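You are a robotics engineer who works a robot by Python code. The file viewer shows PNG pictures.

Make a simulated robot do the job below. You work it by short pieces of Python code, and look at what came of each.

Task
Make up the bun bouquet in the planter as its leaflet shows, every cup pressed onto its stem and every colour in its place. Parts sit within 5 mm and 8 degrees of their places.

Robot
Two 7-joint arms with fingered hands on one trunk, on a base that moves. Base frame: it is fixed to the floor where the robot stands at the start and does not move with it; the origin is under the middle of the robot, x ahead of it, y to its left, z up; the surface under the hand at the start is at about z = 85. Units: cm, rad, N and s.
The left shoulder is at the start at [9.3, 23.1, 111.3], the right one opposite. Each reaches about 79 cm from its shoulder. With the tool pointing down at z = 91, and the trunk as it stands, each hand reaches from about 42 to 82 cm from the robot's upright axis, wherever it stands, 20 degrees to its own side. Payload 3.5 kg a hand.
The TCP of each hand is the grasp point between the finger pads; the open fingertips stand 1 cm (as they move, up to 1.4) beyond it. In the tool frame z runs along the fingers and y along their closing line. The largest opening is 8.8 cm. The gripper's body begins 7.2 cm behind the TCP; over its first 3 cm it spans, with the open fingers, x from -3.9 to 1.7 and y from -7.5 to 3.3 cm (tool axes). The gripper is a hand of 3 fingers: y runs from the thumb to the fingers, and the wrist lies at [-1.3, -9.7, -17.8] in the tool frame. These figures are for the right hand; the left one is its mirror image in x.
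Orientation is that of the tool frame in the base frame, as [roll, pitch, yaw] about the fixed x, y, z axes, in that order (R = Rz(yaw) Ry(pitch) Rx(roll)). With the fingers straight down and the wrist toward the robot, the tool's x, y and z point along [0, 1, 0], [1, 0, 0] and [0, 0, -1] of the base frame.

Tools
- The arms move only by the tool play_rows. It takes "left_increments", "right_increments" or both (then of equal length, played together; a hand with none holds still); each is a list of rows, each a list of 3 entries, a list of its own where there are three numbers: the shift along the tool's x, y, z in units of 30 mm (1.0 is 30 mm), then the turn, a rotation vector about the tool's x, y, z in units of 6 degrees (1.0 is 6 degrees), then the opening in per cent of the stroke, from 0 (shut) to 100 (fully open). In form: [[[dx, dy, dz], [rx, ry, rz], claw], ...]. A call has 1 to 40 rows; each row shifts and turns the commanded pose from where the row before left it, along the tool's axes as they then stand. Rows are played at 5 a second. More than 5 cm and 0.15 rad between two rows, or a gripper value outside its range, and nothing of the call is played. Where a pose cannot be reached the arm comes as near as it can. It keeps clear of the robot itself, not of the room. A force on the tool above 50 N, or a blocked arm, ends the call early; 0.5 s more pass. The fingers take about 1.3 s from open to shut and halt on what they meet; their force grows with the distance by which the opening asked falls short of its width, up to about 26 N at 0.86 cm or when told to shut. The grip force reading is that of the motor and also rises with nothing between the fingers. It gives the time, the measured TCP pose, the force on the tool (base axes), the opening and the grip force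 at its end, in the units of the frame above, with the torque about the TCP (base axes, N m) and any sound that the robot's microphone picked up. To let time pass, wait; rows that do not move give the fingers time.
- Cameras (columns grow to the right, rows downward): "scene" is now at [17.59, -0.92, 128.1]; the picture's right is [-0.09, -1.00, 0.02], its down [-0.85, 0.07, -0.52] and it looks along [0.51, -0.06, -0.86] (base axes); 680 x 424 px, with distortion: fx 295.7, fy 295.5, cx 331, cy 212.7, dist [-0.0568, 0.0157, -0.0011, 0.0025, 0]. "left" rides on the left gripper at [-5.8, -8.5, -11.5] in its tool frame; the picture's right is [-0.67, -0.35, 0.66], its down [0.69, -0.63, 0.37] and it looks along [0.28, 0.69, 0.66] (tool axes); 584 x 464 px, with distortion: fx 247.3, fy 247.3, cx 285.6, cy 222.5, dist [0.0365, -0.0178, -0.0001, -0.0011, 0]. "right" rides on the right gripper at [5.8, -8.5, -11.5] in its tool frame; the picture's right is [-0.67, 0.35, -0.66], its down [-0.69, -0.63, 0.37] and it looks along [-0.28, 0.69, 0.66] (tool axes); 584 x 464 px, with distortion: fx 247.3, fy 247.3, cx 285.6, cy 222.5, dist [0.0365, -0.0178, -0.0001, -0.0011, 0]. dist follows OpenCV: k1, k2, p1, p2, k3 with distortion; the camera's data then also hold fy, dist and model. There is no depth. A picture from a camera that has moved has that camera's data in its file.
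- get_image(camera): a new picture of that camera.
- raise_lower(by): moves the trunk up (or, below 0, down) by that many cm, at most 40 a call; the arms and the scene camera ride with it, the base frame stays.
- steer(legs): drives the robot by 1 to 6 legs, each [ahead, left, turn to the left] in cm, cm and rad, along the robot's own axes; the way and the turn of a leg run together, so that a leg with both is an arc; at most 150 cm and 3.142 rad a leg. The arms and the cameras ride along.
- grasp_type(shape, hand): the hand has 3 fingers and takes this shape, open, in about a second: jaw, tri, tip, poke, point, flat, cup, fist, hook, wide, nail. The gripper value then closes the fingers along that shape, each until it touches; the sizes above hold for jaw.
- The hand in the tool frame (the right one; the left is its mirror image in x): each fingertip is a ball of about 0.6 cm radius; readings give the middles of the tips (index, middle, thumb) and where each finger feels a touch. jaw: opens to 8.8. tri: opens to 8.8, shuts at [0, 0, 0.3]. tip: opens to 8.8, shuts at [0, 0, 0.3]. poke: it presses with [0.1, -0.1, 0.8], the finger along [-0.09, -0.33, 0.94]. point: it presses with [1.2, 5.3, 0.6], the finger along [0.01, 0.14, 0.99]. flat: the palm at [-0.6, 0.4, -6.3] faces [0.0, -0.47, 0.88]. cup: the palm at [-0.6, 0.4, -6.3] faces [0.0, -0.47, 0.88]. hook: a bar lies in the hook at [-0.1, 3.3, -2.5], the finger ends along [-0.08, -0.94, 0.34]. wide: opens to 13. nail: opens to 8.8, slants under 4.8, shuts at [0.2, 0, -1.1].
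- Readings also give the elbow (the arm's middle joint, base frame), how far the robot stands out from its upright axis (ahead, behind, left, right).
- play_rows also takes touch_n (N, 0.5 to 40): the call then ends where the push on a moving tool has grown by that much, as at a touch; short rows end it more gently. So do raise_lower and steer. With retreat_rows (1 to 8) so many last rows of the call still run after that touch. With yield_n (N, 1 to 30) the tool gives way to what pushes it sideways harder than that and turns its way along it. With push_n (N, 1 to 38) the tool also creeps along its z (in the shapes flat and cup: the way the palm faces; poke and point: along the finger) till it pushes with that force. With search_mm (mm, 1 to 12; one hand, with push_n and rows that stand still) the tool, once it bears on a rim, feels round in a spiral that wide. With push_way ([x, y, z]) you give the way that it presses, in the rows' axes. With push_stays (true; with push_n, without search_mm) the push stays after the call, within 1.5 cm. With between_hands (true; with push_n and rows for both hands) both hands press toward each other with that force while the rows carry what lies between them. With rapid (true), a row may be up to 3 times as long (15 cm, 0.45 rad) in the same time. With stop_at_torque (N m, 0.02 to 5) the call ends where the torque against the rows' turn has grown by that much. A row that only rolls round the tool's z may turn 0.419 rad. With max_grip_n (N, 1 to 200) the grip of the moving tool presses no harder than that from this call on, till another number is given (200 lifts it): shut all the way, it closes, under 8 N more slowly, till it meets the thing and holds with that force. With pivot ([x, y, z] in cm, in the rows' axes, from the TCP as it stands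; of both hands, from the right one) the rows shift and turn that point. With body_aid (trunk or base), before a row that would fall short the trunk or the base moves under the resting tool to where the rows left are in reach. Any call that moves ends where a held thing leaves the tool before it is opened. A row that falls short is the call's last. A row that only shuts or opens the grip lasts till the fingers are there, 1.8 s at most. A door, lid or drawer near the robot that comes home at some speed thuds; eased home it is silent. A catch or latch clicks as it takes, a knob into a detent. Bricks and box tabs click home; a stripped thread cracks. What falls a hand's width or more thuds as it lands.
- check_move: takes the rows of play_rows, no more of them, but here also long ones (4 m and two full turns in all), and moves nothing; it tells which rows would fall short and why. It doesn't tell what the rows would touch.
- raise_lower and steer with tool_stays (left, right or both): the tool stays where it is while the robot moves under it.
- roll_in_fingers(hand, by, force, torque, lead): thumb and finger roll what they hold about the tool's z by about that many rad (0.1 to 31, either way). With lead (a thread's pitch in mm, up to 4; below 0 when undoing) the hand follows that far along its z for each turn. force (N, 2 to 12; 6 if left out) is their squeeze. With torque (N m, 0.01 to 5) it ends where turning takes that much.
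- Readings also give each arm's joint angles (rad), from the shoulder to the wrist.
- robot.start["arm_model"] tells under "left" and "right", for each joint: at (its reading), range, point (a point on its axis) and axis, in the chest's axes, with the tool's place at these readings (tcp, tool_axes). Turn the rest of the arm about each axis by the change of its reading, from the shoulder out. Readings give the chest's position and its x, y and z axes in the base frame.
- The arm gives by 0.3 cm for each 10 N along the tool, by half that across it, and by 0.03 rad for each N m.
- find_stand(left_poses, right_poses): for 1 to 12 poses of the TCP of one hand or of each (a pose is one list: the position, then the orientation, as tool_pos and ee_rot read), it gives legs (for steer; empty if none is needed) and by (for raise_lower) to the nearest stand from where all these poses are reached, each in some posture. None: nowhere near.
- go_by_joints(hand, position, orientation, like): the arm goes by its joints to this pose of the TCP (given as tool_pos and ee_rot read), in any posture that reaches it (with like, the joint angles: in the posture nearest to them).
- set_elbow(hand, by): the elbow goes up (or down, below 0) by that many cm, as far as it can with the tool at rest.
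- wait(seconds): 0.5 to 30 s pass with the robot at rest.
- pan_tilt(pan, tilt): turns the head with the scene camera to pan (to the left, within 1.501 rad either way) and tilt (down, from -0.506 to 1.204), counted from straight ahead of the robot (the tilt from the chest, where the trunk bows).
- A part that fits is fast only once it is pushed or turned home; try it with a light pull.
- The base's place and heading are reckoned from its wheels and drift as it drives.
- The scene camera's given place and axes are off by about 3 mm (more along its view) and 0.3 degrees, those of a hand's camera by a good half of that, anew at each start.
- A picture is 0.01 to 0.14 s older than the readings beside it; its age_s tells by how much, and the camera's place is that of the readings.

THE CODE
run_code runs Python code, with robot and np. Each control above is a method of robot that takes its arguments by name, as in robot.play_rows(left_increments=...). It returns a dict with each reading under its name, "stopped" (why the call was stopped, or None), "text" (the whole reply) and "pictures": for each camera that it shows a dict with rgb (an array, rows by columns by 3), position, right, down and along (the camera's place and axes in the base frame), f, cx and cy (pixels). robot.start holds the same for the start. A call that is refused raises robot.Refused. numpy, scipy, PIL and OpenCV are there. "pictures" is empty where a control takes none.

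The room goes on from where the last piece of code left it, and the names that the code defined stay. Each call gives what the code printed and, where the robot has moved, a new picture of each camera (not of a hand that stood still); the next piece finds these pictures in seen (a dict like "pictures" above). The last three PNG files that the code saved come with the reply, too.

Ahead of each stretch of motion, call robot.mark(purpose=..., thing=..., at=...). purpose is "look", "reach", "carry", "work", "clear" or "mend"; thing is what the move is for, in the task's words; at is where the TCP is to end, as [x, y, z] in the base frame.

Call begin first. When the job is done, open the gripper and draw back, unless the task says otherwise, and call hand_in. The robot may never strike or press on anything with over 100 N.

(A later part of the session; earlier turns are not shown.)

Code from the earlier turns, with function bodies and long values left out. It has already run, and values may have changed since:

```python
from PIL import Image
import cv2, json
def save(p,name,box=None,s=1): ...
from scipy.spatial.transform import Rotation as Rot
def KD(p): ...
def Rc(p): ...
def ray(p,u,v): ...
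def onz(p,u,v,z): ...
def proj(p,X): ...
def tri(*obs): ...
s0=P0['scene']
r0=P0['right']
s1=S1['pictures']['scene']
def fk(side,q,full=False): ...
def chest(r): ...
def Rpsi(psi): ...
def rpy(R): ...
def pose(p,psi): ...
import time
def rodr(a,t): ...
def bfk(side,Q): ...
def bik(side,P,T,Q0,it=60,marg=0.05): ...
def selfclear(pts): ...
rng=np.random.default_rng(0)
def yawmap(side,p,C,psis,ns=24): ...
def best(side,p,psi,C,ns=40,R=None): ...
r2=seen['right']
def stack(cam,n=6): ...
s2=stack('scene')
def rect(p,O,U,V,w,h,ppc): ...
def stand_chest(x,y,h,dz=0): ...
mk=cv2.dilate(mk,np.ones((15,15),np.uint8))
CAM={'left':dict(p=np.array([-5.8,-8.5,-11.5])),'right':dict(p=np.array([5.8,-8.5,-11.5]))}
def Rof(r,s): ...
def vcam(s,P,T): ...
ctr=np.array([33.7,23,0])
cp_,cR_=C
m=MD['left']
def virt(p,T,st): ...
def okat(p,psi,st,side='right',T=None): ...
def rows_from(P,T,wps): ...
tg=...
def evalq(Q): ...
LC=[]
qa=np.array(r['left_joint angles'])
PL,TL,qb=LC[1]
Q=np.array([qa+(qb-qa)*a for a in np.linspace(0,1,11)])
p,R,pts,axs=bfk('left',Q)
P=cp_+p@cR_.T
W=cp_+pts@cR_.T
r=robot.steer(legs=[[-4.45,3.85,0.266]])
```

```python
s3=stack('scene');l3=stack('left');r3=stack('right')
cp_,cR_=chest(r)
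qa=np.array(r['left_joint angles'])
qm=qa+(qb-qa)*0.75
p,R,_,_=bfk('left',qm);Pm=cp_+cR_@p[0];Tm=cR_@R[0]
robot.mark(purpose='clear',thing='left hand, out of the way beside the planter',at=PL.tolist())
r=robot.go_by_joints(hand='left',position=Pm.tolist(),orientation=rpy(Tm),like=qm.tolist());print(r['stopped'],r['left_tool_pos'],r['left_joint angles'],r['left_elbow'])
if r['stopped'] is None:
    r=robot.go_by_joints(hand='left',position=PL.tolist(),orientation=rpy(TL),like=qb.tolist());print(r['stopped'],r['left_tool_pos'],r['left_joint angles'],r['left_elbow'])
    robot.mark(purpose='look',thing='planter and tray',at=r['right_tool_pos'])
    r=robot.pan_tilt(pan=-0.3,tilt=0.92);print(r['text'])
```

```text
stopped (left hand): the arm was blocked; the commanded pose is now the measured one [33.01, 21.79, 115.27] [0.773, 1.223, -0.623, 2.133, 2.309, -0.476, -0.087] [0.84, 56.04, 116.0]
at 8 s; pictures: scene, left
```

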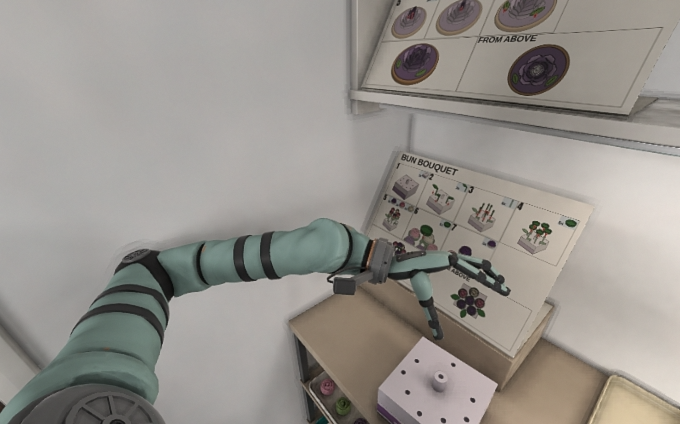

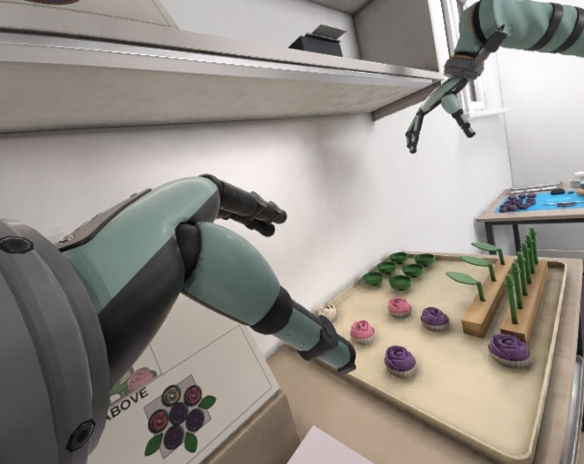

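```python
print(r['text']);print('qm',qm,Pm,rpy(Tm))
l4=seen['left'];s4=seen['scene']
q=np.array(r['left_joint angles']);p,R,pts,axs=bfk('left',q);W=cp_+pts[0]@cR_.T;print(W)
sh,elb,wr=W[1],W[3],W[5];a=(wr-sh)/np.linalg.norm(wr-sh)
for th in (-10,0,10,20,40,60,80): print(th,sh+rodr(a,np.radians(-th))@(elb-sh))
```

```text
time: 8.0
left_tool_pos: [33.01, 21.79, 115.27]
left_ee_rot: [2.384, 0.549, 0.662]
left_force: [-0.2, -0.1, -0.4]
left_wrist_torque: [0.0, 0.01, 0.02]
left_opening: 8.77
left_finger_force: 0.0
left_shape: jaw
left_fingertips: [[-0.56, 4.9, 0.26], [0.93, 5.0, 0.27], [0.01, -4.98, 0.12]]
left_joint angles: [0.773, 1.223, -0.623, 2.133, 2.309, -0.476, -0.087]
left_elbow: [0.84, 56.04, 116.0]
right_tool_pos: [41.12, -28.88, 120.32]
right_ee_rot: [-3.139, 0.002, 1.836]
right_force: [0.3, 0.5, -0.2]
right_wrist_torque: [-0.01, -0.05, 0.02]
right_opening: 8.78
right_finger_force: 0.0
right_shape: jaw
right_fingertips: [[0.64, 4.91, 0.2], [-0.97, 5.06, 0.34], [0.01, -5.02, 0.13]]
right_joint angles: [-0.431, 1.644, 0.997, 2.054, 2.129, -1.667, 0.962]
right_elbow: [11.3, -48.69, 126.32]
the left forearm leant on something, up to 26 N
trunk travel left (down, up): [-29.4, 16.0]
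robot x, y, heading: [-5.03, 2.89, 0.266]
stands out: [46.9, 23.7, 56.6, 60.7]
chest position: [-5.65, 2.83, 121.86]
chest axes: [[0.9632, 0.2594, -0.071], [-0.26, 0.9656, 0.0006], [0.0687, 0.0179, 0.9975]]
head pan, tilt: [0.648, 0.452]
stops so far: 1
stopped (left hand): the arm was blocked; the commanded pose is now the measured one
qm [ 0.51  0.3   0.15  2.12  1.91 -1.61  0.5 ] [ 32.8   22.86 115.32] [2.3385685291394704, 0.5135175563699552, 0.6762839611551924]
[[ -6.67  20.6  121.75]
 [ -7.    27.32 122.19]
 [ -5.53  36.03 120.33]
 [  0.77  55.92 116.18]
 [  9.53  52.14 117.22]
 [ 24.05  39.6  120.31]
 [ 27.03  35.02 119.54]]
-10 [  0.8   56.48 120.37]
0 [  0.77  55.92 116.18]
10 [  1.01  54.69 112.14]
20 [  1.52  52.83 108.37]
40 [  3.26  47.47 102.11]
60 [ 5.78 40.47 98.15]
80 [ 8.79 32.69 96.97]
at 8 s; pictures: none, as the robot has not moved
```

```python
robot.mark(purpose='mend',thing='left elbow off the wall',at=r['left_tool_pos'])
r=robot.set_elbow(hand='left',by=-17);print(r['text'])
def st_(r,s='right'): return np.array(r[s+'_tool_pos']),Rof(r,s)
P,T=st_(r,'left')
print(robot.check_move(left_increments=rows_from(P,T,[(PL,TL,100)]))['text'])
```

```text
time: 9.5
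left_tool_pos: [33.02, 21.74, 115.27]
left_ee_rot: [2.387, 0.551, 0.665]
left_force: [0.3, 0.2, -1.0]
left_wrist_torque: [0.01, 0.01, 0.0]
left_opening: 8.77
left_finger_force: 0.1
left_shape: jaw
left_fingertips: [[-0.56, 4.9, 0.26], [0.93, 5.0, 0.27], [0.01, -4.98, 0.12]]
left_joint angles: [0.527, 0.482, 0.019, 2.119, 1.927, -1.415, 0.508]
left_elbow: [4.88, 43.52, 99.37]
right_tool_pos: [41.15, -28.81, 120.21]
right_ee_rot: [-3.139, 0.0, 1.836]
right_force: [-0.3, 0.4, 0.0]
right_wrist_torque: [0.02, -0.01, -0.01]
right_opening: 8.78
right_finger_force: 0.0
right_shape: jaw
right_fingertips: [[0.64, 4.91, 0.2], [-0.97, 5.06, 0.34], [0.01, -5.02, 0.13]]
right_joint angles: [-0.431, 1.644, 0.997, 2.054, 2.129, -1.667, 0.962]
right_elbow: [11.3, -48.69, 126.32]
trunk travel left (down, up): [-29.4, 16.0]
robot x, y, heading: [-5.03, 2.89, 0.266]
stands out: [46.9, 23.7, 43.0, 60.7]
chest position: [-5.61, 2.78, 121.87]
chest axes: [[0.9632, 0.2593, -0.0711], [-0.2599, 0.9656, 0.0011], [0.0689, 0.0174, 0.9975]]
head pan, tilt: [0.648, 0.452]
stops so far: 1
every row is in reach
left fingertips at the last pose, as now bent (base frame): [[25.9, 42.9, 105.0], [26.4, 44.1, 104.4], [18.4, 42.7, 98.6]]
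at 9 s; pictures: scene
```

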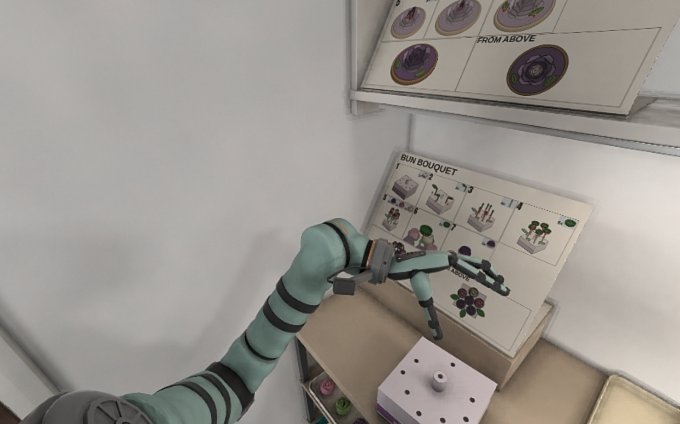

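```python
from scipy.spatial.transform import Slerp
def plan(P,T,g0,wps,vmax=4.5,wmax=0.135,rnd=3.0,ease=True):
    # wps: (pos,R,grip); corners rounded by rnd cm; returns dense poses -> rows
    Ps=[np.array(P,float)]+[np.array(w[0],float) for w in wps];Ts=[T]+[w[1] for w in wps];Gs=[g0]+[w[2] for w in wps]
    ws=[Rot.from_matrix(Ts[i].T@Ts[i+1]).as_rotvec() for i in range(len(wps))]
    L=np.array([max(np.linalg.norm(Ps[i+1]-Ps[i])/vmax,np.linalg.norm(ws[i])/wmax,1e-3) for i in range(len(wps))]);S=np.concatenate([[0],np.cumsum(L)])
    def lin(s):
        i=min(np.searchsorted(S,s,'right')-1,len(L)-1);a=(s-S[i])/L[i]
        return Ps[i]+a*(Ps[i+1]-Ps[i]),Ts[i]@Rot.from_rotvec(ws[i]*a).as_matrix(),Gs[i]+a*(Gs[i+1]-Gs[i])
    def at(s):
        p,R,g=lin(s)
        for i in range(1,len(L)):
            h=min(rnd/vmax,L[i-1]/2,L[i]/2)
            if h>0 and abs(s-S[i])<h:
                a=(s-S[i]+h)/(2*h);p=(1-a)**2*lin(S[i]-h)[0]+2*a*(1-a)*Ps[i]+a*a*lin(S[i]+h)[0]
        return p,R,g
    tot=S[-1];n=max(1,int(np.ceil(tot+(1.2 if ease and tot>0.6 else 0))))
    while True:
        w=np.ones(n)
        if ease and n>=3: w[0]=0.5;w[-1]=0.35
        if ease and n>=6: w[-2]=0.75
        if tot/w.sum()<=1.0001: break
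        n+=1
    ss=np.cumsum(w)/w.sum()*tot
    return [at(min(s,tot)) for s in ss]
GR={'left':100,'right':100}
def brief(r,s='right'):
    keys=[s+k for k in ('_tool_pos','_ee_rot','_force','_wrist_torque','_opening','_finger_force','_joint angles','_elbow')]
    print('t',r['time'],'|',' '.join(f"{k[len(s)+1:]}={r[k]}" for k in keys))
    for ln in r['text'].split('\n'):
        if not ln.startswith(('time','left_','right_','trunk travel','robot x','stands out','chest','head pan','stops so far')) : print('   !',ln)
        elif ln.startswith(s+'_') and 'touch' in ln: print('   ',ln)
def go(wps,side='right',check=True,show=True,still=0,pk={},**kw):
    global r
    P,T=st_(r,side);poses=plan(P,T,GR[side],wps,**pk);poses+= [poses[-1]]*still
    rows=rows_from(P,T,poses)
    if check:
        step=max(1,int(np.ceil(len(poses)/40)));sub=poses[::-1][::step][::-1]
        c=robot.check_move(**{side+'_increments':rows_from(P,T,sub)})
        if 'every row is in reach' not in c['text']: raise RuntimeError(c['text'])
    for i in range(0,len(rows),40):
        r=robot.play_rows(**{side+'_increments':rows[i:i+40]},**kw)
        if r['stopped']: break
    GR[side]=poses[-1][2]
    if show: brief(r,side)
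    return r
PL=np.array([22.3,42.0,101.6])
P,T=st_(r,'left')
robot.mark(purpose='clear',thing='left hand, out of the way beside the planter',at=PL.tolist())
Tm=T@Rot.from_rotvec(Rot.from_matrix(T.T@TL).as_rotvec()*0.55).as_matrix()
go([(P+(PL-P)*0.55+[0,0,1],Tm,100)],'left',pk=dict(vmax=3.5))
if r['stopped'] is None and r['left_elbow'][1]<48:
    go([(PL,TL,100)],'left',pk=dict(vmax=3.5))
    robot.mark(purpose='look',thing='planter and tray',at=r['right_tool_pos'])
    r=robot.pan_tilt(pan=-0.3,tilt=0.92);print(r['text'])
```

```text
t 11.6 | tool_pos=[26.8, 33.11, 109.01] ee_rot=[2.409, 0.452, 1.038] force=[0.3, 1.0, -0.3] wrist_torque=[0.01, -0.02, -0.02] opening=8.77 finger_force=0.1 joint angles=[0.084, 0.478, 0.349, 2.316, 1.855, -1.391, 0.337] elbow=[-8.51, 42.02, 95.27]
   ! left joints allow a turn about the tool's z of: [1.571, -0.524]
t 13.0 | tool_pos=[22.22, 41.84, 101.61] ee_rot=[2.393, 0.381, 1.341] force=[0.1, 0.0, -0.9] wrist_torque=[-0.05, 0.04, 0.02] opening=8.77 finger_force=0.0 joint angles=[-0.183, 0.264, 0.576, 2.276, 1.822, -1.337, -0.028] elbow=[-15.62, 34.84, 93.4]
   ! left joints allow a turn about the tool's z of: [4.189, -0.698]
time: 14.6
left_tool_pos: [22.23, 41.81, 101.63]
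left_ee_rot: [2.395, 0.38, 1.342]
left_force: [1.4, 0.6, 0.0]
left_wrist_torque: [0.02, -0.02, 0.02]
left_opening: 8.77
left_finger_force: 0.1
left_shape: jaw
left_fingertips: [[-0.56, 4.9, 0.26], [0.93, 5.0, 0.27], [0.01, -4.98, 0.12]]
left_joint angles: [-0.183, 0.265, 0.574, 2.278, 1.82, -1.337, -0.024]
left_elbow: [-16.01, 34.85, 93.47]
right_tool_pos: [41.09, -28.86, 120.31]
right_ee_rot: [-3.139, 0.002, 1.836]
right_force: [0.5, 0.6, -0.6]
right_wrist_torque: [-0.01, -0.03, 0.04]
right_opening: 8.78
right_finger_force: 0.0
right_shape: jaw
right_fingertips: [[0.64, 4.91, 0.2], [-0.97, 5.06, 0.34], [0.01, -5.02, 0.13]]
right_joint angles: [-0.429, 1.648, 0.995, 2.053, 2.129, -1.665, 0.962]
right_elbow: [11.3, -48.69, 126.32]
trunk travel left (down, up): [-29.4, 16.0]
robot x, y, heading: [-5.03, 2.89, 0.266]
stands out: [42.5, 23.7, 48.2, 60.7]
chest position: [-5.7, 2.87, 121.88]
chest axes: [[0.9632, 0.2592, -0.0705], [-0.2598, 0.9657, 0.0006], [0.0683, 0.0177, 0.9975]]
head pan, tilt: [-0.298, 0.922]
stops so far: 1
at 15 s; pictures: scene, left
```

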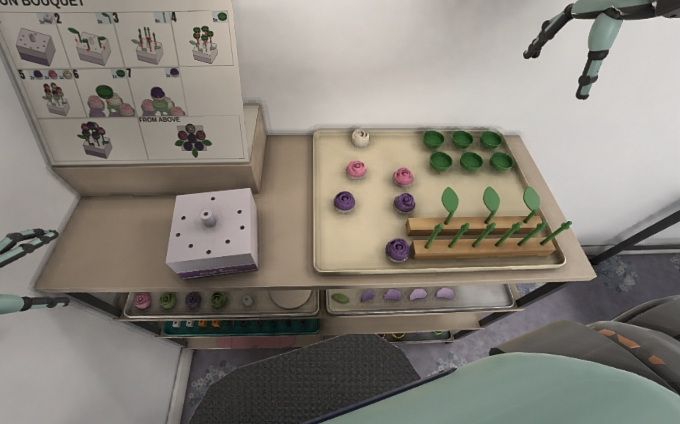

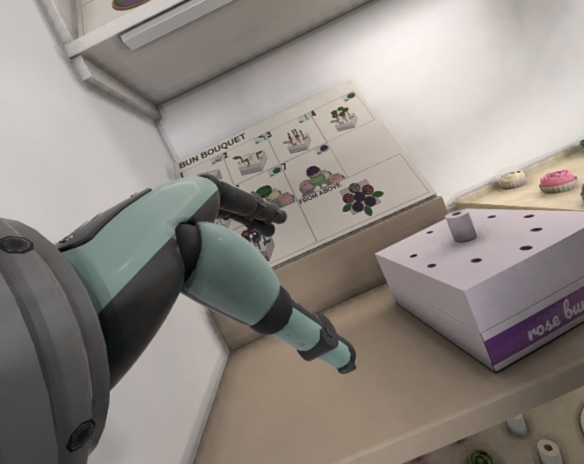

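```python
s5=stack('scene');l5=stack('left');r5=stack('right')
def zoom(p,box,s,marks=None,name='a.png',grid=10):
    x0,y0,x1,y1=box;im=p['rgb'].astype(np.uint8)
    M=np.array([[s,0,(0.5-x0)*s-0.5],[0,s,(0.5-y0)*s-0.5]],float)
    o=cv2.warpAffine(im,M,((x1-x0)*s,(y1-y0)*s),flags=cv2.INTER_CUBIC).copy()
    f=lambda u,v:(int(round((u-x0+0.5)*s-0.5)),int(round((v-y0+0.5)*s-0.5)))
    if grid:
        for u in range(-(-x0//grid)*grid,x1,grid):
            a=f(u,y0)[0];cv2.line(o,(a,0),(a,10),(255,255,0),1)
            if u%(2*grid)==0: cv2.putText(o,str(u),(a-12,22),0,0.4,(255,255,0),1)
        for v in range(-(-y0//grid)*grid,y1,grid):
            a=f(x0,v)[1];cv2.line(o,(0,a),(10,a),(255,255,0),1)
            if v%(2*grid)==0: cv2.putText(o,str(v),(12,a+4),0,0.4,(255,255,0),1)
    for mm in (marks or []):
        X,col=mm;uv=np.atleast_2d(proj(p,X))
        for u,v in uv: cv2.circle(o,f(u,v),2,col,-1)
    if name: Image.fromarray(o).save(name)
    return o
def darkblob(p,u,v,rad=6):
    g=p['rgb'].astype(float).mean(2)
    for it in range(3):
        u0,v0=int(round(u)),int(round(v));w=g[v0-rad:v0+rad+1,u0-rad:u0+rad+1]
        bg=np.percentile(w,70);lo=w.min();a=np.clip((bg-w)/(bg-lo)*1.5-0.25,0,1)
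        n,lab=cv2.connectedComponents((a>0).astype(np.uint8));k=lab[np.unravel_index(np.argmax(a*np.exp(-((np.arange(-rad,rad+1)[:,None])**2+np.arange(-rad,rad+1)**2)/18)),a.shape)];a=a*(lab==k)
        yy,xx=np.mgrid[-rad:rad+1,-rad:rad+1];u=u0+(a*xx).sum()/a.sum();v=v0+(a*yy).sum()/a.sum()
    return u,v,a.sum()
hs5={'far':(218,199),'right':(240,211),'lr':(242,228),'nr':(226,241),'lf':(205,252),'nl':(189,245),'ll':(179,235),'left':(185,217),'ctr':(205,214)}
hl3={'far':(375,336),'right':(422,349),'lr':(443,378),'nr':(437,409),'lf':(421,432),'nl':(391,423),'ll':(366,405),'left':(358,375),'ctr':(387,377)}
H={}
for k in hs5:
    a=darkblob(s5,*hs5[k],4 if k!='ctr' else 3);b=darkblob(l3,*hl3[k],6 if k not in('ctr','left') else 4)
    H[k],e=tri((s5,*a[:2]),(l3,*b[:2]));print(k,np.array(a),np.array(b),H[k],e)
Hs=np.array(list(H.values()))
zoom(s5,(150,180,280,290),8,[(Hs,(255,0,0))],'a.png');zoom(l5,(360,180,584,380),5,[(Hs,(255,0,0))],'b.png');zoom(l4,(310,210,584,400),5,None,'c.png')
```

```text
far [212.46 198.2    9.25] [375.51 335.69  22.43] [40.49 24.73 93.57] [0.3, 0.3]
right [239.03 211.37  11.09] [421.96 349.13  32.56] [37.19 18.94 93.63] [0.28, 0.28]
lr [241.77 227.15  11.43] [443.15 377.79  40.47] [33.61 17.96 93.64] [0.26, 0.26]
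nr [227.19 241.14  13.2 ] [436.88 408.5   42.89] [30.71 20.27 93.59] [0.26, 0.26]
lf [208.19 251.54  14.23] [420.46 432.15  42.41] [28.68 23.39 93.55] [0.27, 0.27]
nl [190.36 245.39  12.84] [390.62 422.71  34.54] [29.98 26.91 93.5 ] [0.27, 0.27]
ll [177.6  234.35  11.84] [365.79 405.09  27.84] [32.31 29.81 93.51] [0.28, 0.28]
left [182.95 217.47  11.2 ] [358.1  375.31  21.38] [36.04 29.68 93.48] [0.3, 0.3]
ctr [205.48 213.46  11.48] [386.51 377.15  33.2 ] [34.89 24.07 96.52] [0.27, 0.27]
at 15 s; pictures: a.png, b.png, c.png
```

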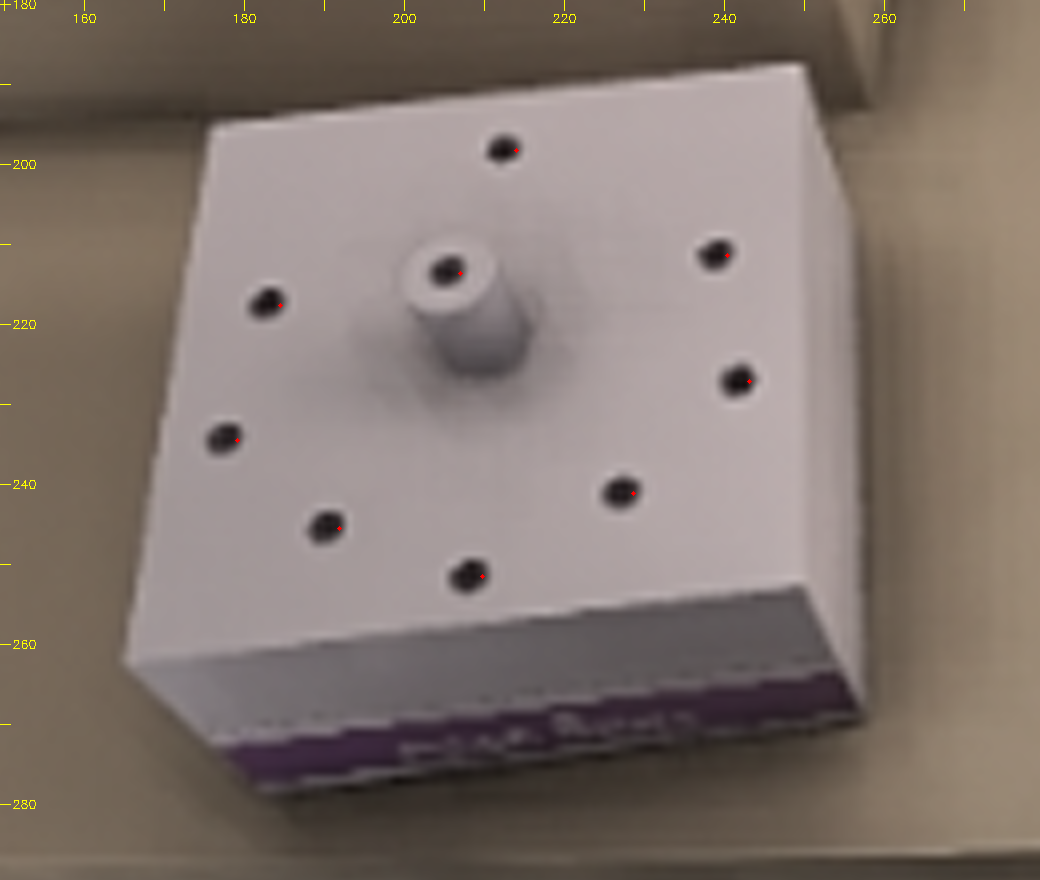

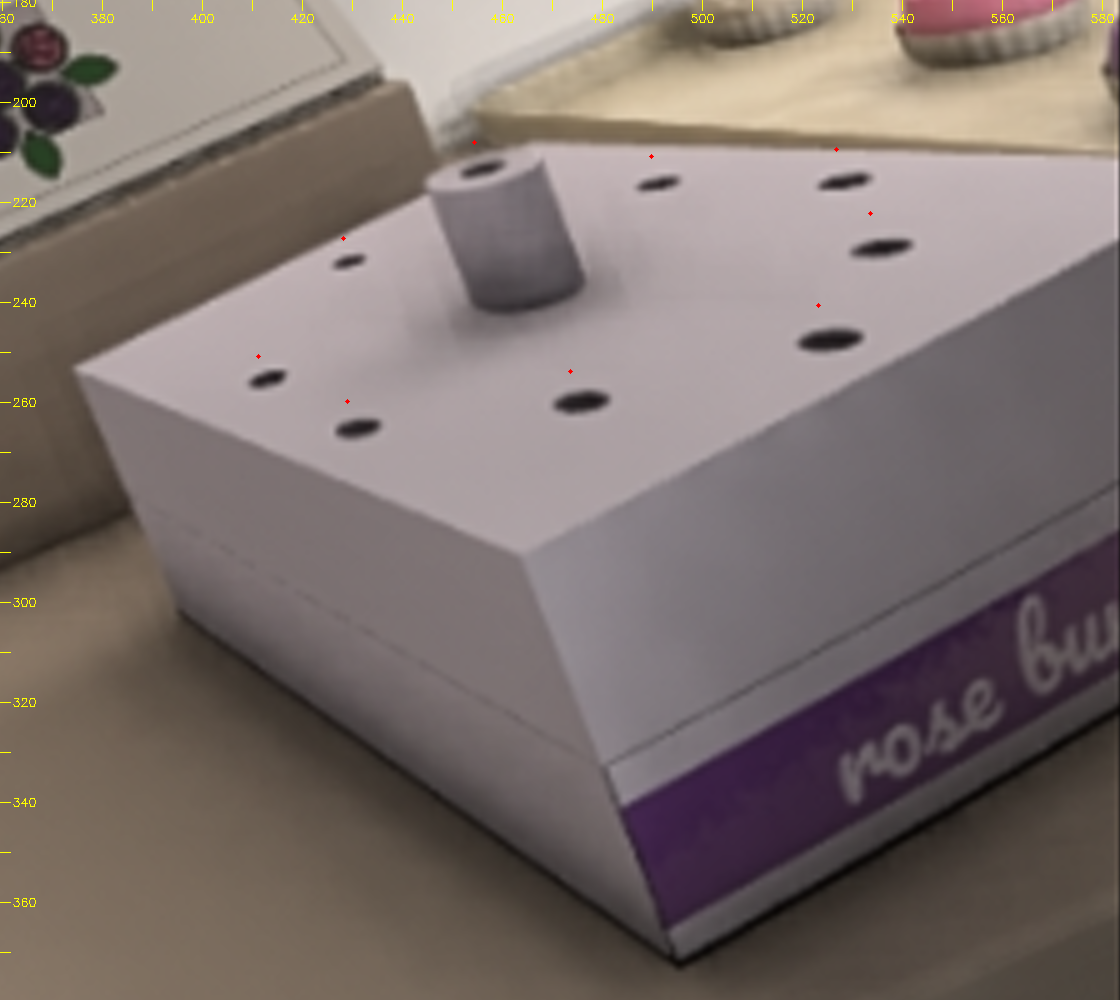

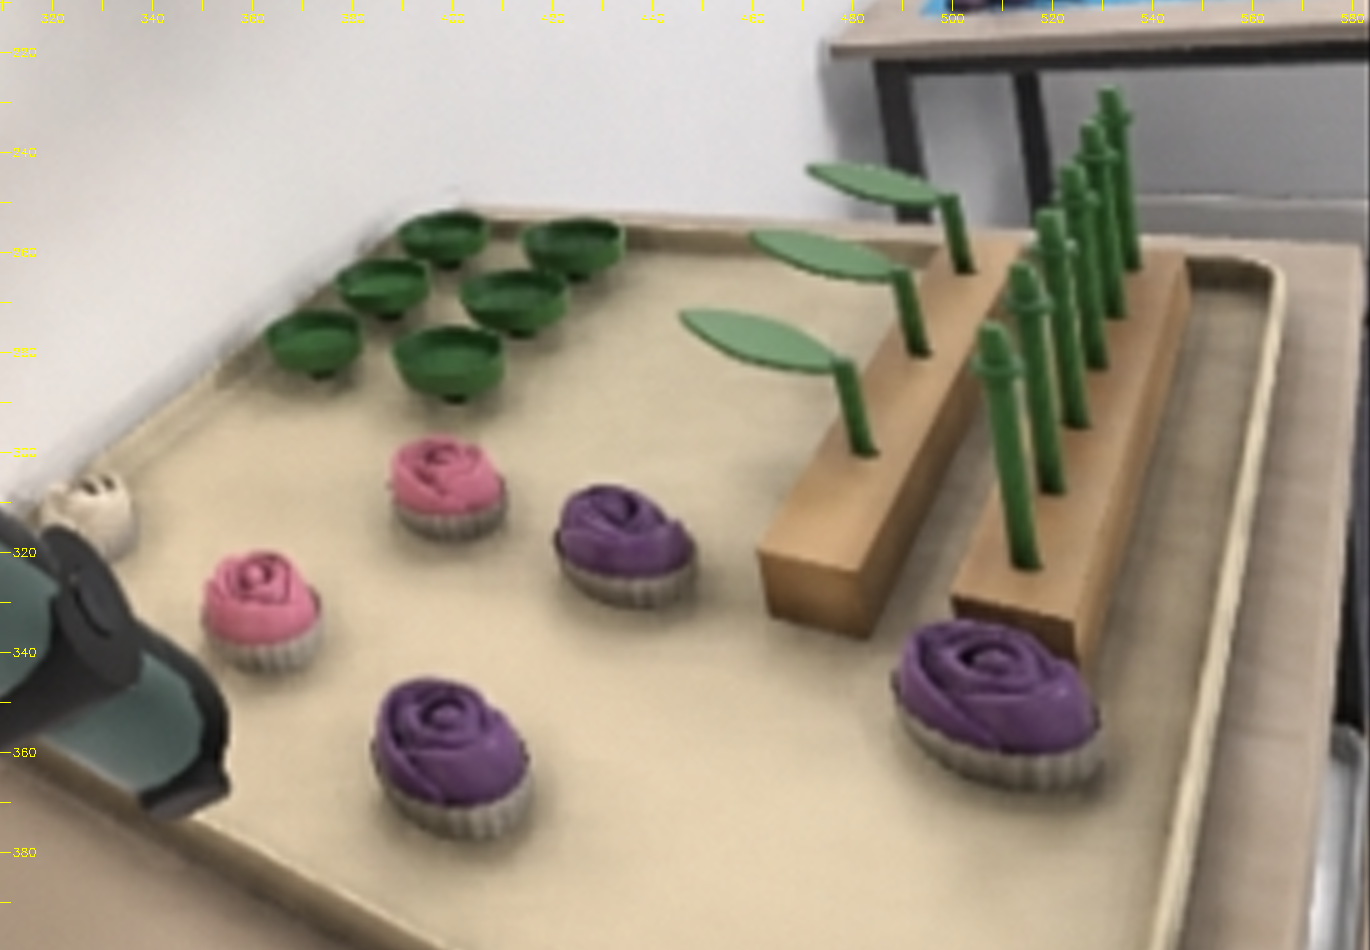

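```python
zoom(s5,(380,170,590,280),7,None,'a.png');zoom(r5,(0,250,230,464),6,None,'b.png');zoom(r2,(0,170,200,400),6,None,'c.png')
```

```text
at 15 s; pictures: a.png, b.png, c.png
```

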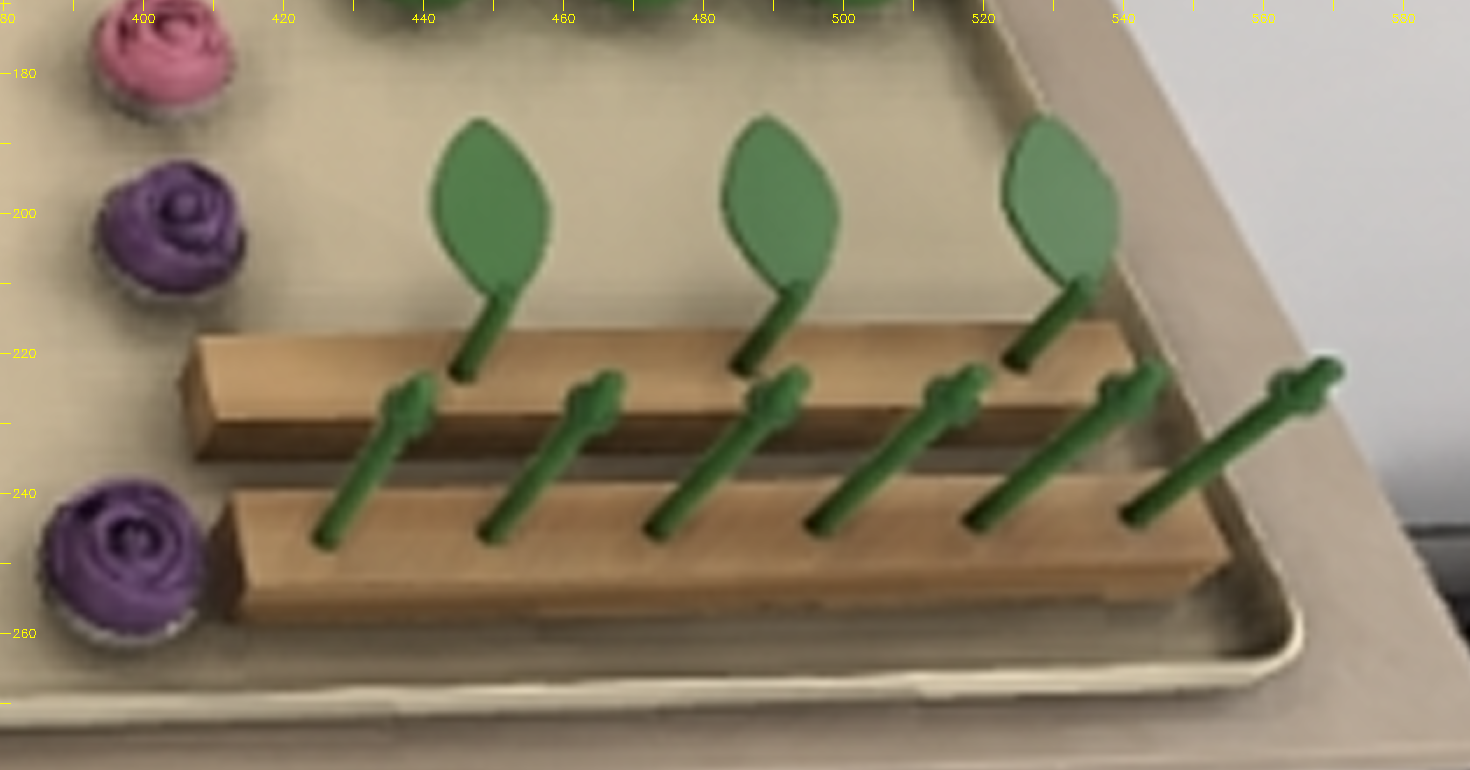

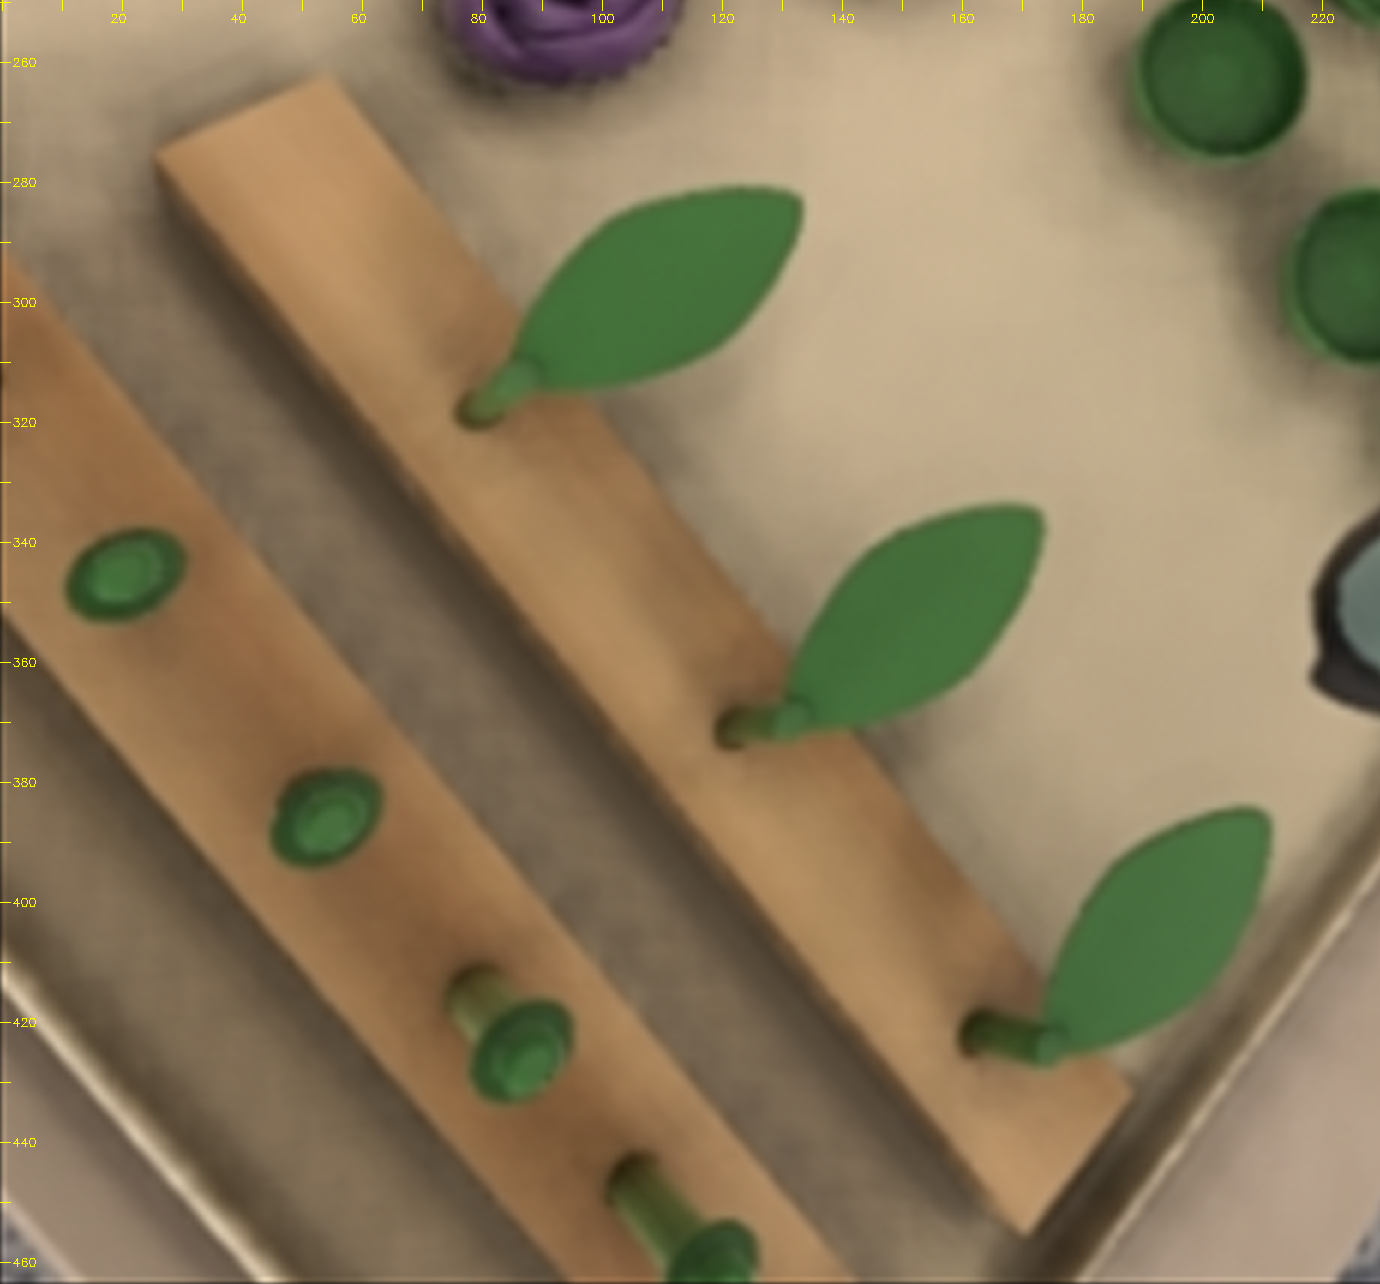

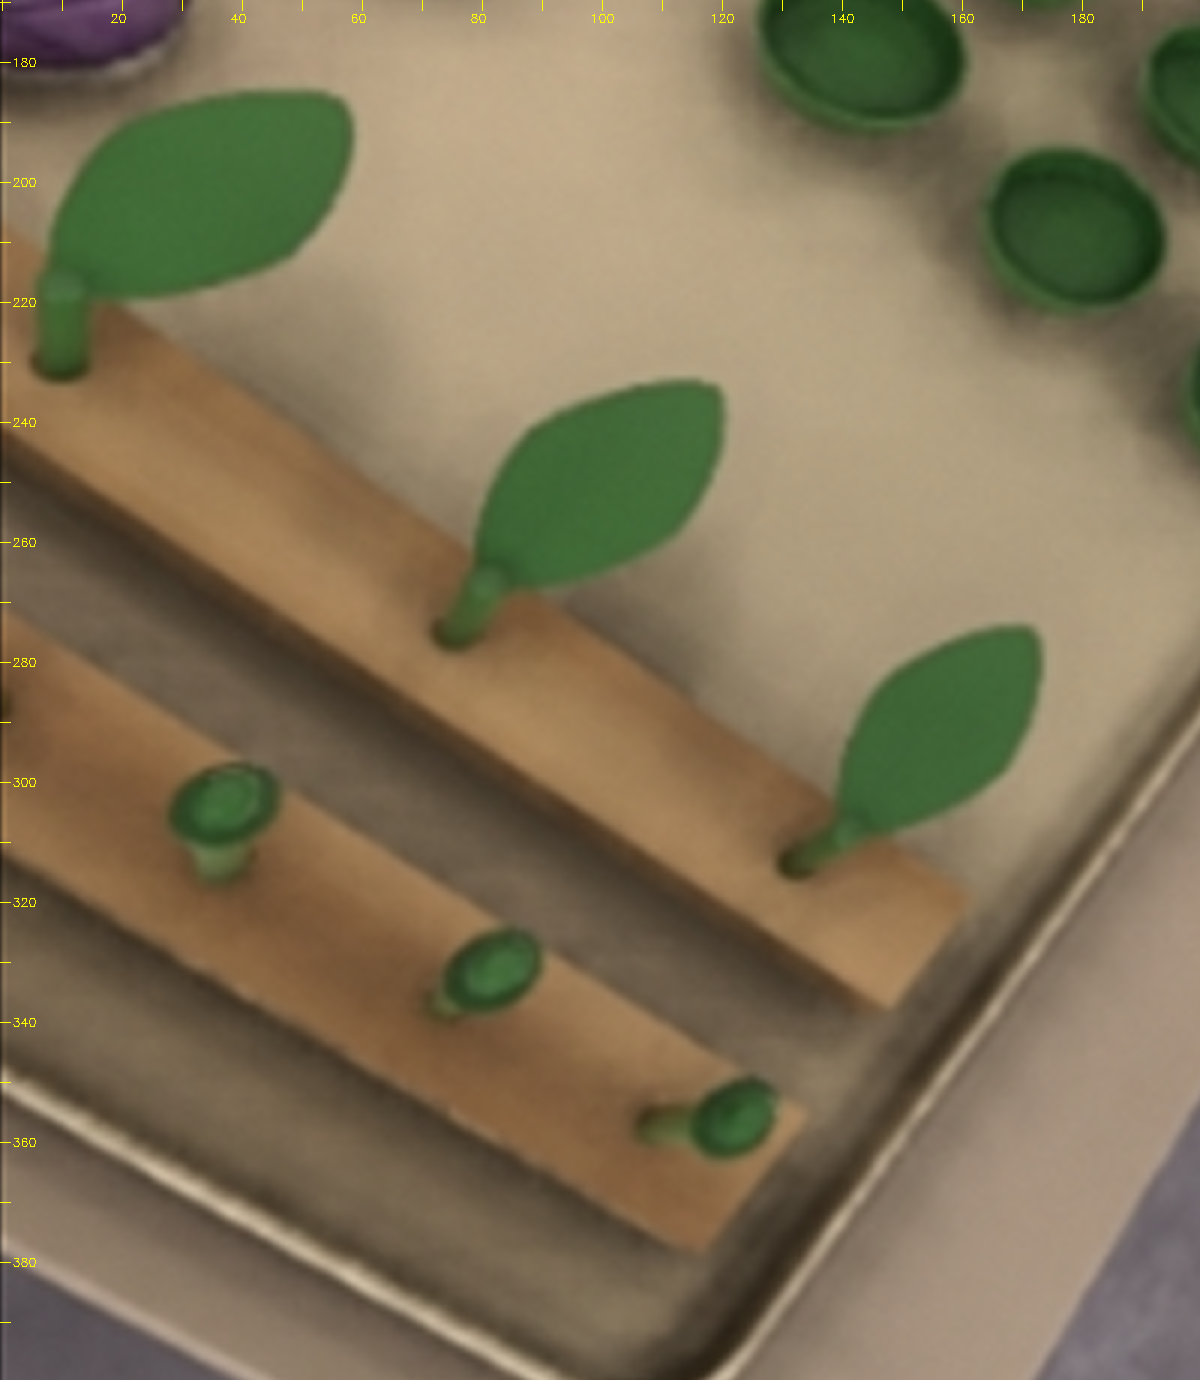

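```python
from scipy.optimize import least_squares
PICS={};OBS=[]
def addpic(n,p,cam,pre=False): PICS[n]=dict(p=p,cam=cam,pre=pre)
for n,p,c,pre in [('s0',s0,'scene',1),('s1',s1,'scene',1),('s2',s2,'scene',1),('s3',s3,'scene',0),('s5',s5,'scene',0),('r0',r0,'right',1),('r2',r2,'right',1),('r5',r5,'right',0),('l3',l3,'left',0),('l4',l4,'left',0),('l5',l5,'left',0)]: addpic(n,p,c,pre)
def addz(n,x0,y0,s,sig=0.7,**pts):
    for k,(X,Y) in pts.items(): OBS.append((n,k,x0+(X+0.5)/s-0.5,y0+(Y+0.5)/s-0.5,sig*(1.6 if 'tip' in k else 1)))
addz('s5',380,170,7,0.4,LB1=(463,372),LB2=(745,366),LB3=(1016,360),LT1=(503,298),LT2=(797,293),LT3=(1083,287),Ltip1=(479,119),Ltip2=(765,116),Ltip3=(1043,114),SB1=(327,540),SB2=(493,534),SB3=(657,530),SB4=(819,524),SB5=(978,520),SB6=(1134,515),ST1=(424,385),ST2=(610,382),ST3=(794,379),ST4=(975,376),ST5=(1153,372),ST6=(1329,369),RA=(201,338),RB=(213,420),RC=(1117,322),SA=(235,491),SBk=(248,592),SD=(1229,560))
addz('r5',0,250,6,0.6,LB1=(476,411),LB2=(733,729),LB3=(977,1033),LT1=(522,378),LT2=(793,718),LT3=(1048,1045),Ltip1=(802,200),Ltip2=(1041,511),Ltip3=(1268,814),ST2=(123,574),ST3=(325,820),ST4=(521,1064),SB4=(476,995),SB5=(633,1181),RA=(333,73),RB=(155,156),RC=(1133,1095),RD=(1025,1236))
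addz('r2',0,170,6,0.6,LB1=(60,362),LB2=(453,633),LB3=(795,863),LT1=(65,287),LT2=(490,582),LT3=(851,831),Ltip1=(345,102),Ltip2=(718,388),Ltip3=(1035,631),ST4=(226,797),ST5=(495,967),ST6=(745,1115),SB6=(653,1127),RC=(970,901),RD=(888,1010),SD=(700,1253))
addz('r0',0,80,4,0.7,LB2=(351,681),LB3=(638,885),LT2=(386,629),LT3=(693,854),Ltip1=(255,203),Ltip2=(574,472),Ltip3=(833,692),SB6=(531,1111),ST4=(155,787),ST5=(412,955),ST6=(643,1095),RC=(778,925),RD=(708,1015),SD=(565,1224))
addz('s0',260,80,4,0.5,LB1=(799,594),LB2=(1014,577),LB3=(1217,561),LT1=(835,540),LT2=(1063,521),LT3=(1282,504),Ltip1=(807,394),Ltip2=(1027,380),Ltip3=(1237,368),SB1=(701,741),SB2=(833,729),SB3=(960,717),SB4=(1084,704),SB5=(1204,692),SB6=(1321,681),ST1=(792,636),ST2=(947,624),ST3=(1097,611),ST4=(1242,600),ST5=(1383,587),ST6=(1523,576),RA=(590,577),RB=(606,646),SA=(625,709),SBk=(641,790),SD=(1397,710))
addz('l4',310,210,5,0.7,LB1=(865,451),LB2=(919,352),LB3=(965,269),LT1=(846,362),LT2=(903,271),LT3=(950,198),Ltip1=(680,315),Ltip2=(750,235),Ltip3=(808,168),SB1=(1027,565),SB2=(1053,489),SB3=(1077,424),ST1=(992,330),ST2=(1021,269),ST3=(1050,214),RA=(759,551),RB=(857,569),SA=(951,595),SBk=(1075,621))
addz('l5',360,180,5,0.3,Hfar=(349,262),Hright=(658,183),Hlr=(845,181),Hnr=(881,247),Hlf=(830,340),Hnl=(581,402),Hll=(358,428),Hleft=(267,378),Hctr=(483,169))
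for n in ('s0','s1','s2','s3','s5','l3'):
    p=PICS[n]['p']
    for k in H:
        u,v=proj(p,H[k]+([0,0,0] if n in('s5','l3') else [0,0,-0.3]))
        if 8<v<p['rgb'].shape[0]-9:
            a=darkblob(p,u,v,4 if k in('ctr','left') or n in('s2','s3','s5') else 6)
            if np.hypot(a[0]-u,a[1]-v)<6: OBS.append((n,'H'+k,a[0],a[1],0.25))
CAL={c:np.zeros(6) for c in ('scene','left','right')};PT={}
def corr(p,d,drift=None):
    R=Rc(p);pos=np.array(p['position'],float)+R@d[:3];R=R@Rot.from_rotvec(d[3:]).as_matrix()
    if drift is not None:
        Rz=Rot.from_euler('z',drift[2]).as_matrix();pos=Rz@pos+[drift[0],drift[1],0];R=Rz@R
    q=dict(p);q.update(position=pos,right=R[:,0],down=R[:,1],along=R[:,2]);return q
def bundle(show=True):
    global PCORR
    names=sorted({o[1] for o in OBS if sum(x[1]==o[1] for x in OBS)>=2});pn=[n for n in PICS if any(o[0]==n for o in OBS)]
    ob=[o for o in OBS if o[1] in names]
    X0=np.array([PT[k] if k in PT else tri(*[(PICS[o[0]]['p'],o[2],o[3]) for o in ob if o[1]==k])[0] for k in names])
    grp={n:(np.array([names.index(o[1]) for o in ob if o[0]==n],int),np.array([o[2:] for o in ob if o[0]==n])) for n in pn}
    cams=['scene','left','right'];npn=len(pn)
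    sm={'scene':[.3,.3,.5,.005,.005,.005],'left':[.17,.17,.25,.003,.003,.003],'right':[.17,.17,.25,.003,.003,.003]}
    sp=np.array([.04,.04,.04,.0012,.0012,.0012])
    def un(x): return x[:18].reshape(3,6),x[18:21],x[21:21+6*npn].reshape(npn,6),x[21+6*npn:].reshape(-1,3)
    def pc(x,i):
        c,dr,pp,X=un(x);n=pn[i];return corr(PICS[n]['p'],c[cams.index(PICS[n]['cam'])]+pp[i],dr if PICS[n]['pre'] else None)
    def f(x):
        c,dr,pp,X=un(x);out=[]
        for i,n in enumerate(pn):
            idx,o=grp[n]
            if len(idx): out.append(((np.atleast_2d(proj(pc(x,i),X[idx]))-o[:,:2])/o[:,2:]).ravel())
        out+=[(c/np.array([sm[k] for k in cams])).ravel(),dr/[.4,.4,.01],(pp/sp).ravel()]
        return np.concatenate(out)
    x0=np.concatenate([CAL[k] for k in cams]+[np.zeros(3+6*npn),X0.ravel()])
    s=least_squares(f,x0,loss='soft_l1',f_scale=2,x_scale='jac',max_nfev=15)
    c,dr,pp,X=un(s.x)
    for k,v in zip(cams,c): CAL[k]=v.copy()
    PT.update(dict(zip(names,X)));PCORR={n:pc(s.x,i) for i,n in enumerate(pn)}
    if show:
        for k in cams: print(k,CAL[k][:3],np.degrees(CAL[k][3:]))
        print('drift',dr[:2],np.degrees(dr[2]))
        for i,n in enumerate(pn):
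            idx,o=grp[n]
            if len(idx): e=np.atleast_2d(proj(PCORR[n],X[idx]))-o[:,:2];print(n,len(idx),'rms %.2f max %.2f'%(np.sqrt((e**2).mean()),np.abs(e).max()),pp[i][:3],np.degrees(pp[i][3:]))
t=time.time();bundle();print(time.time()-t)
for k in sorted(PT): print(k,PT[k])
```

```text
scene [-0.01  0.03  0.14] [ 0.01  0.13 -0.07]
left [-0.2  -0.07  0.04] [-0.06 -0.2  -0.11]
right [-0.07 -0.05  0.03] [ 0.15 -0.04  0.15]
drift [-0.01 -0.03] -0.2223101684246574
s0 35 rms 0.17 max 0.69 [-0.01  0.01  0.02] [-0.04  0.03 -0.  ]
s1 9 rms 0.07 max 0.14 [-0.01 -0.01  0.  ] [ 0.03 -0.01  0.04]
s2 8 rms 0.08 max 0.13 [-0.   -0.01 -0.  ] [0.03 0.01 0.02]
s3 7 rms 0.08 max 0.16 [-0.01 -0.01 -0.  ] [ 0.02 -0.02  0.01]
s5 36 rms 0.13 max 0.48 [ 0.03  0.02 -0.01] [-0.04  0.07 -0.07]
r0 14 rms 0.43 max 1.26 [ 0.02 -0.02  0.01] [0.05 0.05 0.01]
r2 16 rms 0.23 max 0.58 [ 0.01  0.03 -0.01] [-0.05  0.01 -0.05]
r5 18 rms 0.34 max 1.33 [-0.03 -0.01  0.  ] [ 0.02 -0.08  0.06]
l3 9 rms 0.10 max 0.20 [-0.    0.02  0.02] [-0.03 -0.03 -0.01]
l4 19 rms 0.36 max 0.86 [-0.01  0.01  0.  ] [-0.02 -0.03  0.02]
l5 9 rms 0.08 max 0.14 [ 0.01 -0.04 -0.01] [ 0.03  0.03 -0.02]
8.6834397315979
Hctr [35.05 24.26 96.09]
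Hfar [40.73 24.95 93.08]
Hleft [36.18 29.87 93.1 ]
Hlf [28.8  23.54 93.09]
Hll [32.42 30.   93.1 ]
Hlr [33.81 18.1  93.1 ]
Hnl [30.09 27.07 93.09]
Hnr [30.86 20.41 93.1 ]
Hright [37.42 19.1  93.11]
LB1 [ 36.96 -23.66  88.13]
LB2 [ 36.94 -32.61  88.17]
LB3 [ 36.96 -41.59  88.12]
LT1 [ 37.29 -23.69  91.76]
LT2 [ 37.29 -32.67  91.76]
LT3 [ 37.26 -41.66  91.82]
Ltip1 [ 42.67 -23.71  93.38]
Ltip2 [ 42.68 -32.66  93.35]
Ltip3 [ 42.67 -41.66  93.29]
RA [ 38.57 -15.76  87.89]
RB [ 35.56 -15.7   87.96]
RC [ 38.41 -45.64  88.  ]
RD [ 35.44 -45.59  87.99]
SA [ 33.08 -15.85  87.82]
SB1 [ 31.5  -18.29  87.89]
SB2 [ 31.48 -23.25  87.99]
SB3 [ 31.46 -28.21  88.  ]
SB4 [ 31.52 -33.28  87.95]
SB5 [ 31.51 -38.23  87.99]
SB6 [ 31.43 -43.09  88.11]
SBk [ 29.92 -15.63  87.94]
SD [ 29.98 -45.57  87.97]
ST1 [ 31.54 -18.24  96.53]
ST2 [ 31.51 -23.21  96.52]
ST3 [ 31.47 -28.11  96.6 ]
ST4 [ 31.47 -33.18  96.46]
ST5 [ 31.44 -38.09  96.56]
ST6 [ 31.48 -43.08  96.59]
at 15 s; pictures: none, as the robot has not moved
```

```python
def chk(wps,side='right',frm=None):
    P,T=st_(r,side);out=[]
    for w in wps:  # split turns over 170 deg is the caller's job
        out.append(w)
    c=robot.check_move(**{side+'_increments':rows_from(P,T,out)});return c['text'].split('\n')[0][:420]
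def W(p,psi,g=30): return (np.array(p,float),Rpsi(psi),g)
print(chk([W((37.2,-23.7,99),90),W((37.2,-23.7,91),90),W((37.2,-23.7,98),90),W((42,-3,104),40),W((33.8,18.1,103),-11.4),W((33.8,18.1,94.5),-11.4)]))
print(chk([W((42,-3,104),0),W((33.8,18.1,103),-11.4),W((45,-5,106),-30),W((37.2,-32.7,100),-90),W((37.2,-32.7,91),-90),W((37.2,-32.7,100),-90),W((45,-5,104),-20),W((32.4,30,103),24.6),W((32.4,30,94.5),24.6)]))
print(chk([W((37.2,-41.7,100),-90),W((37.2,-41.7,91),-90),W((37.2,-41.7,100),-90),W((45,-10,104),0),W((28.8,23.5,103),96.6),W((28.8,23.5,94.5),96.6)]))
print(chk([W((37.2,-32.7,100),-90),W((37.2,-32.7,91),-90)]))
# sizes
p=PCORR['l3']
for k in ('lf','nr','nl'):
    X=PT['H'+k];a=np.linspace(0,2*np.pi,60);c=proj(p,X+np.stack([np.cos(a),np.sin(a),0*a],1)*0.4);A=cv2.contourArea(c.astype(np.float32));print(k,'hole dia',0.8*np.sqrt(darkblob(p,*proj(p,X),6)[2]/A))
Image.fromarray(rect(PCORR['r5'],[45,-20,92.0],[0,-1,0],[-1,0,0],25,16,50)).save('a.png')
zoom(s5,(500,0,680,120),6,None,'b.png')
```

```text
every row is in reach
right hand would fall short: row 4, 5, 6, 7 (row 4: joint 3, 7 at its end (1 is at the shoulder); short by 15.8 cm and 0.576 rad; another posture of the arm reaches the last pose; with body_aid the robot looks for a place from which the rows are in reach)
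right hand would fall short: row 5, 6 (row 5: joint 1, 2 at its end (1 is at the shoulder); short by 27.6 cm and 1.239 rad; another posture of the arm reaches the last pose; with body_aid the robot looks for a place from which the rows are in reach)
right hand would fall short: row 1, 2 (row 1: joint 2, 7 at its end (1 is at the shoulder); short by 0.6 cm and 0.052 rad; another posture of the arm reaches the last pose; with body_aid the robot looks for a place from which the rows are in reach)
lf hole dia 0.822342030940364
nr hole dia 0.8172665670028527
nl hole dia 0.8226546450754862
at 15 s; pictures: scene, a.png, b.png
```

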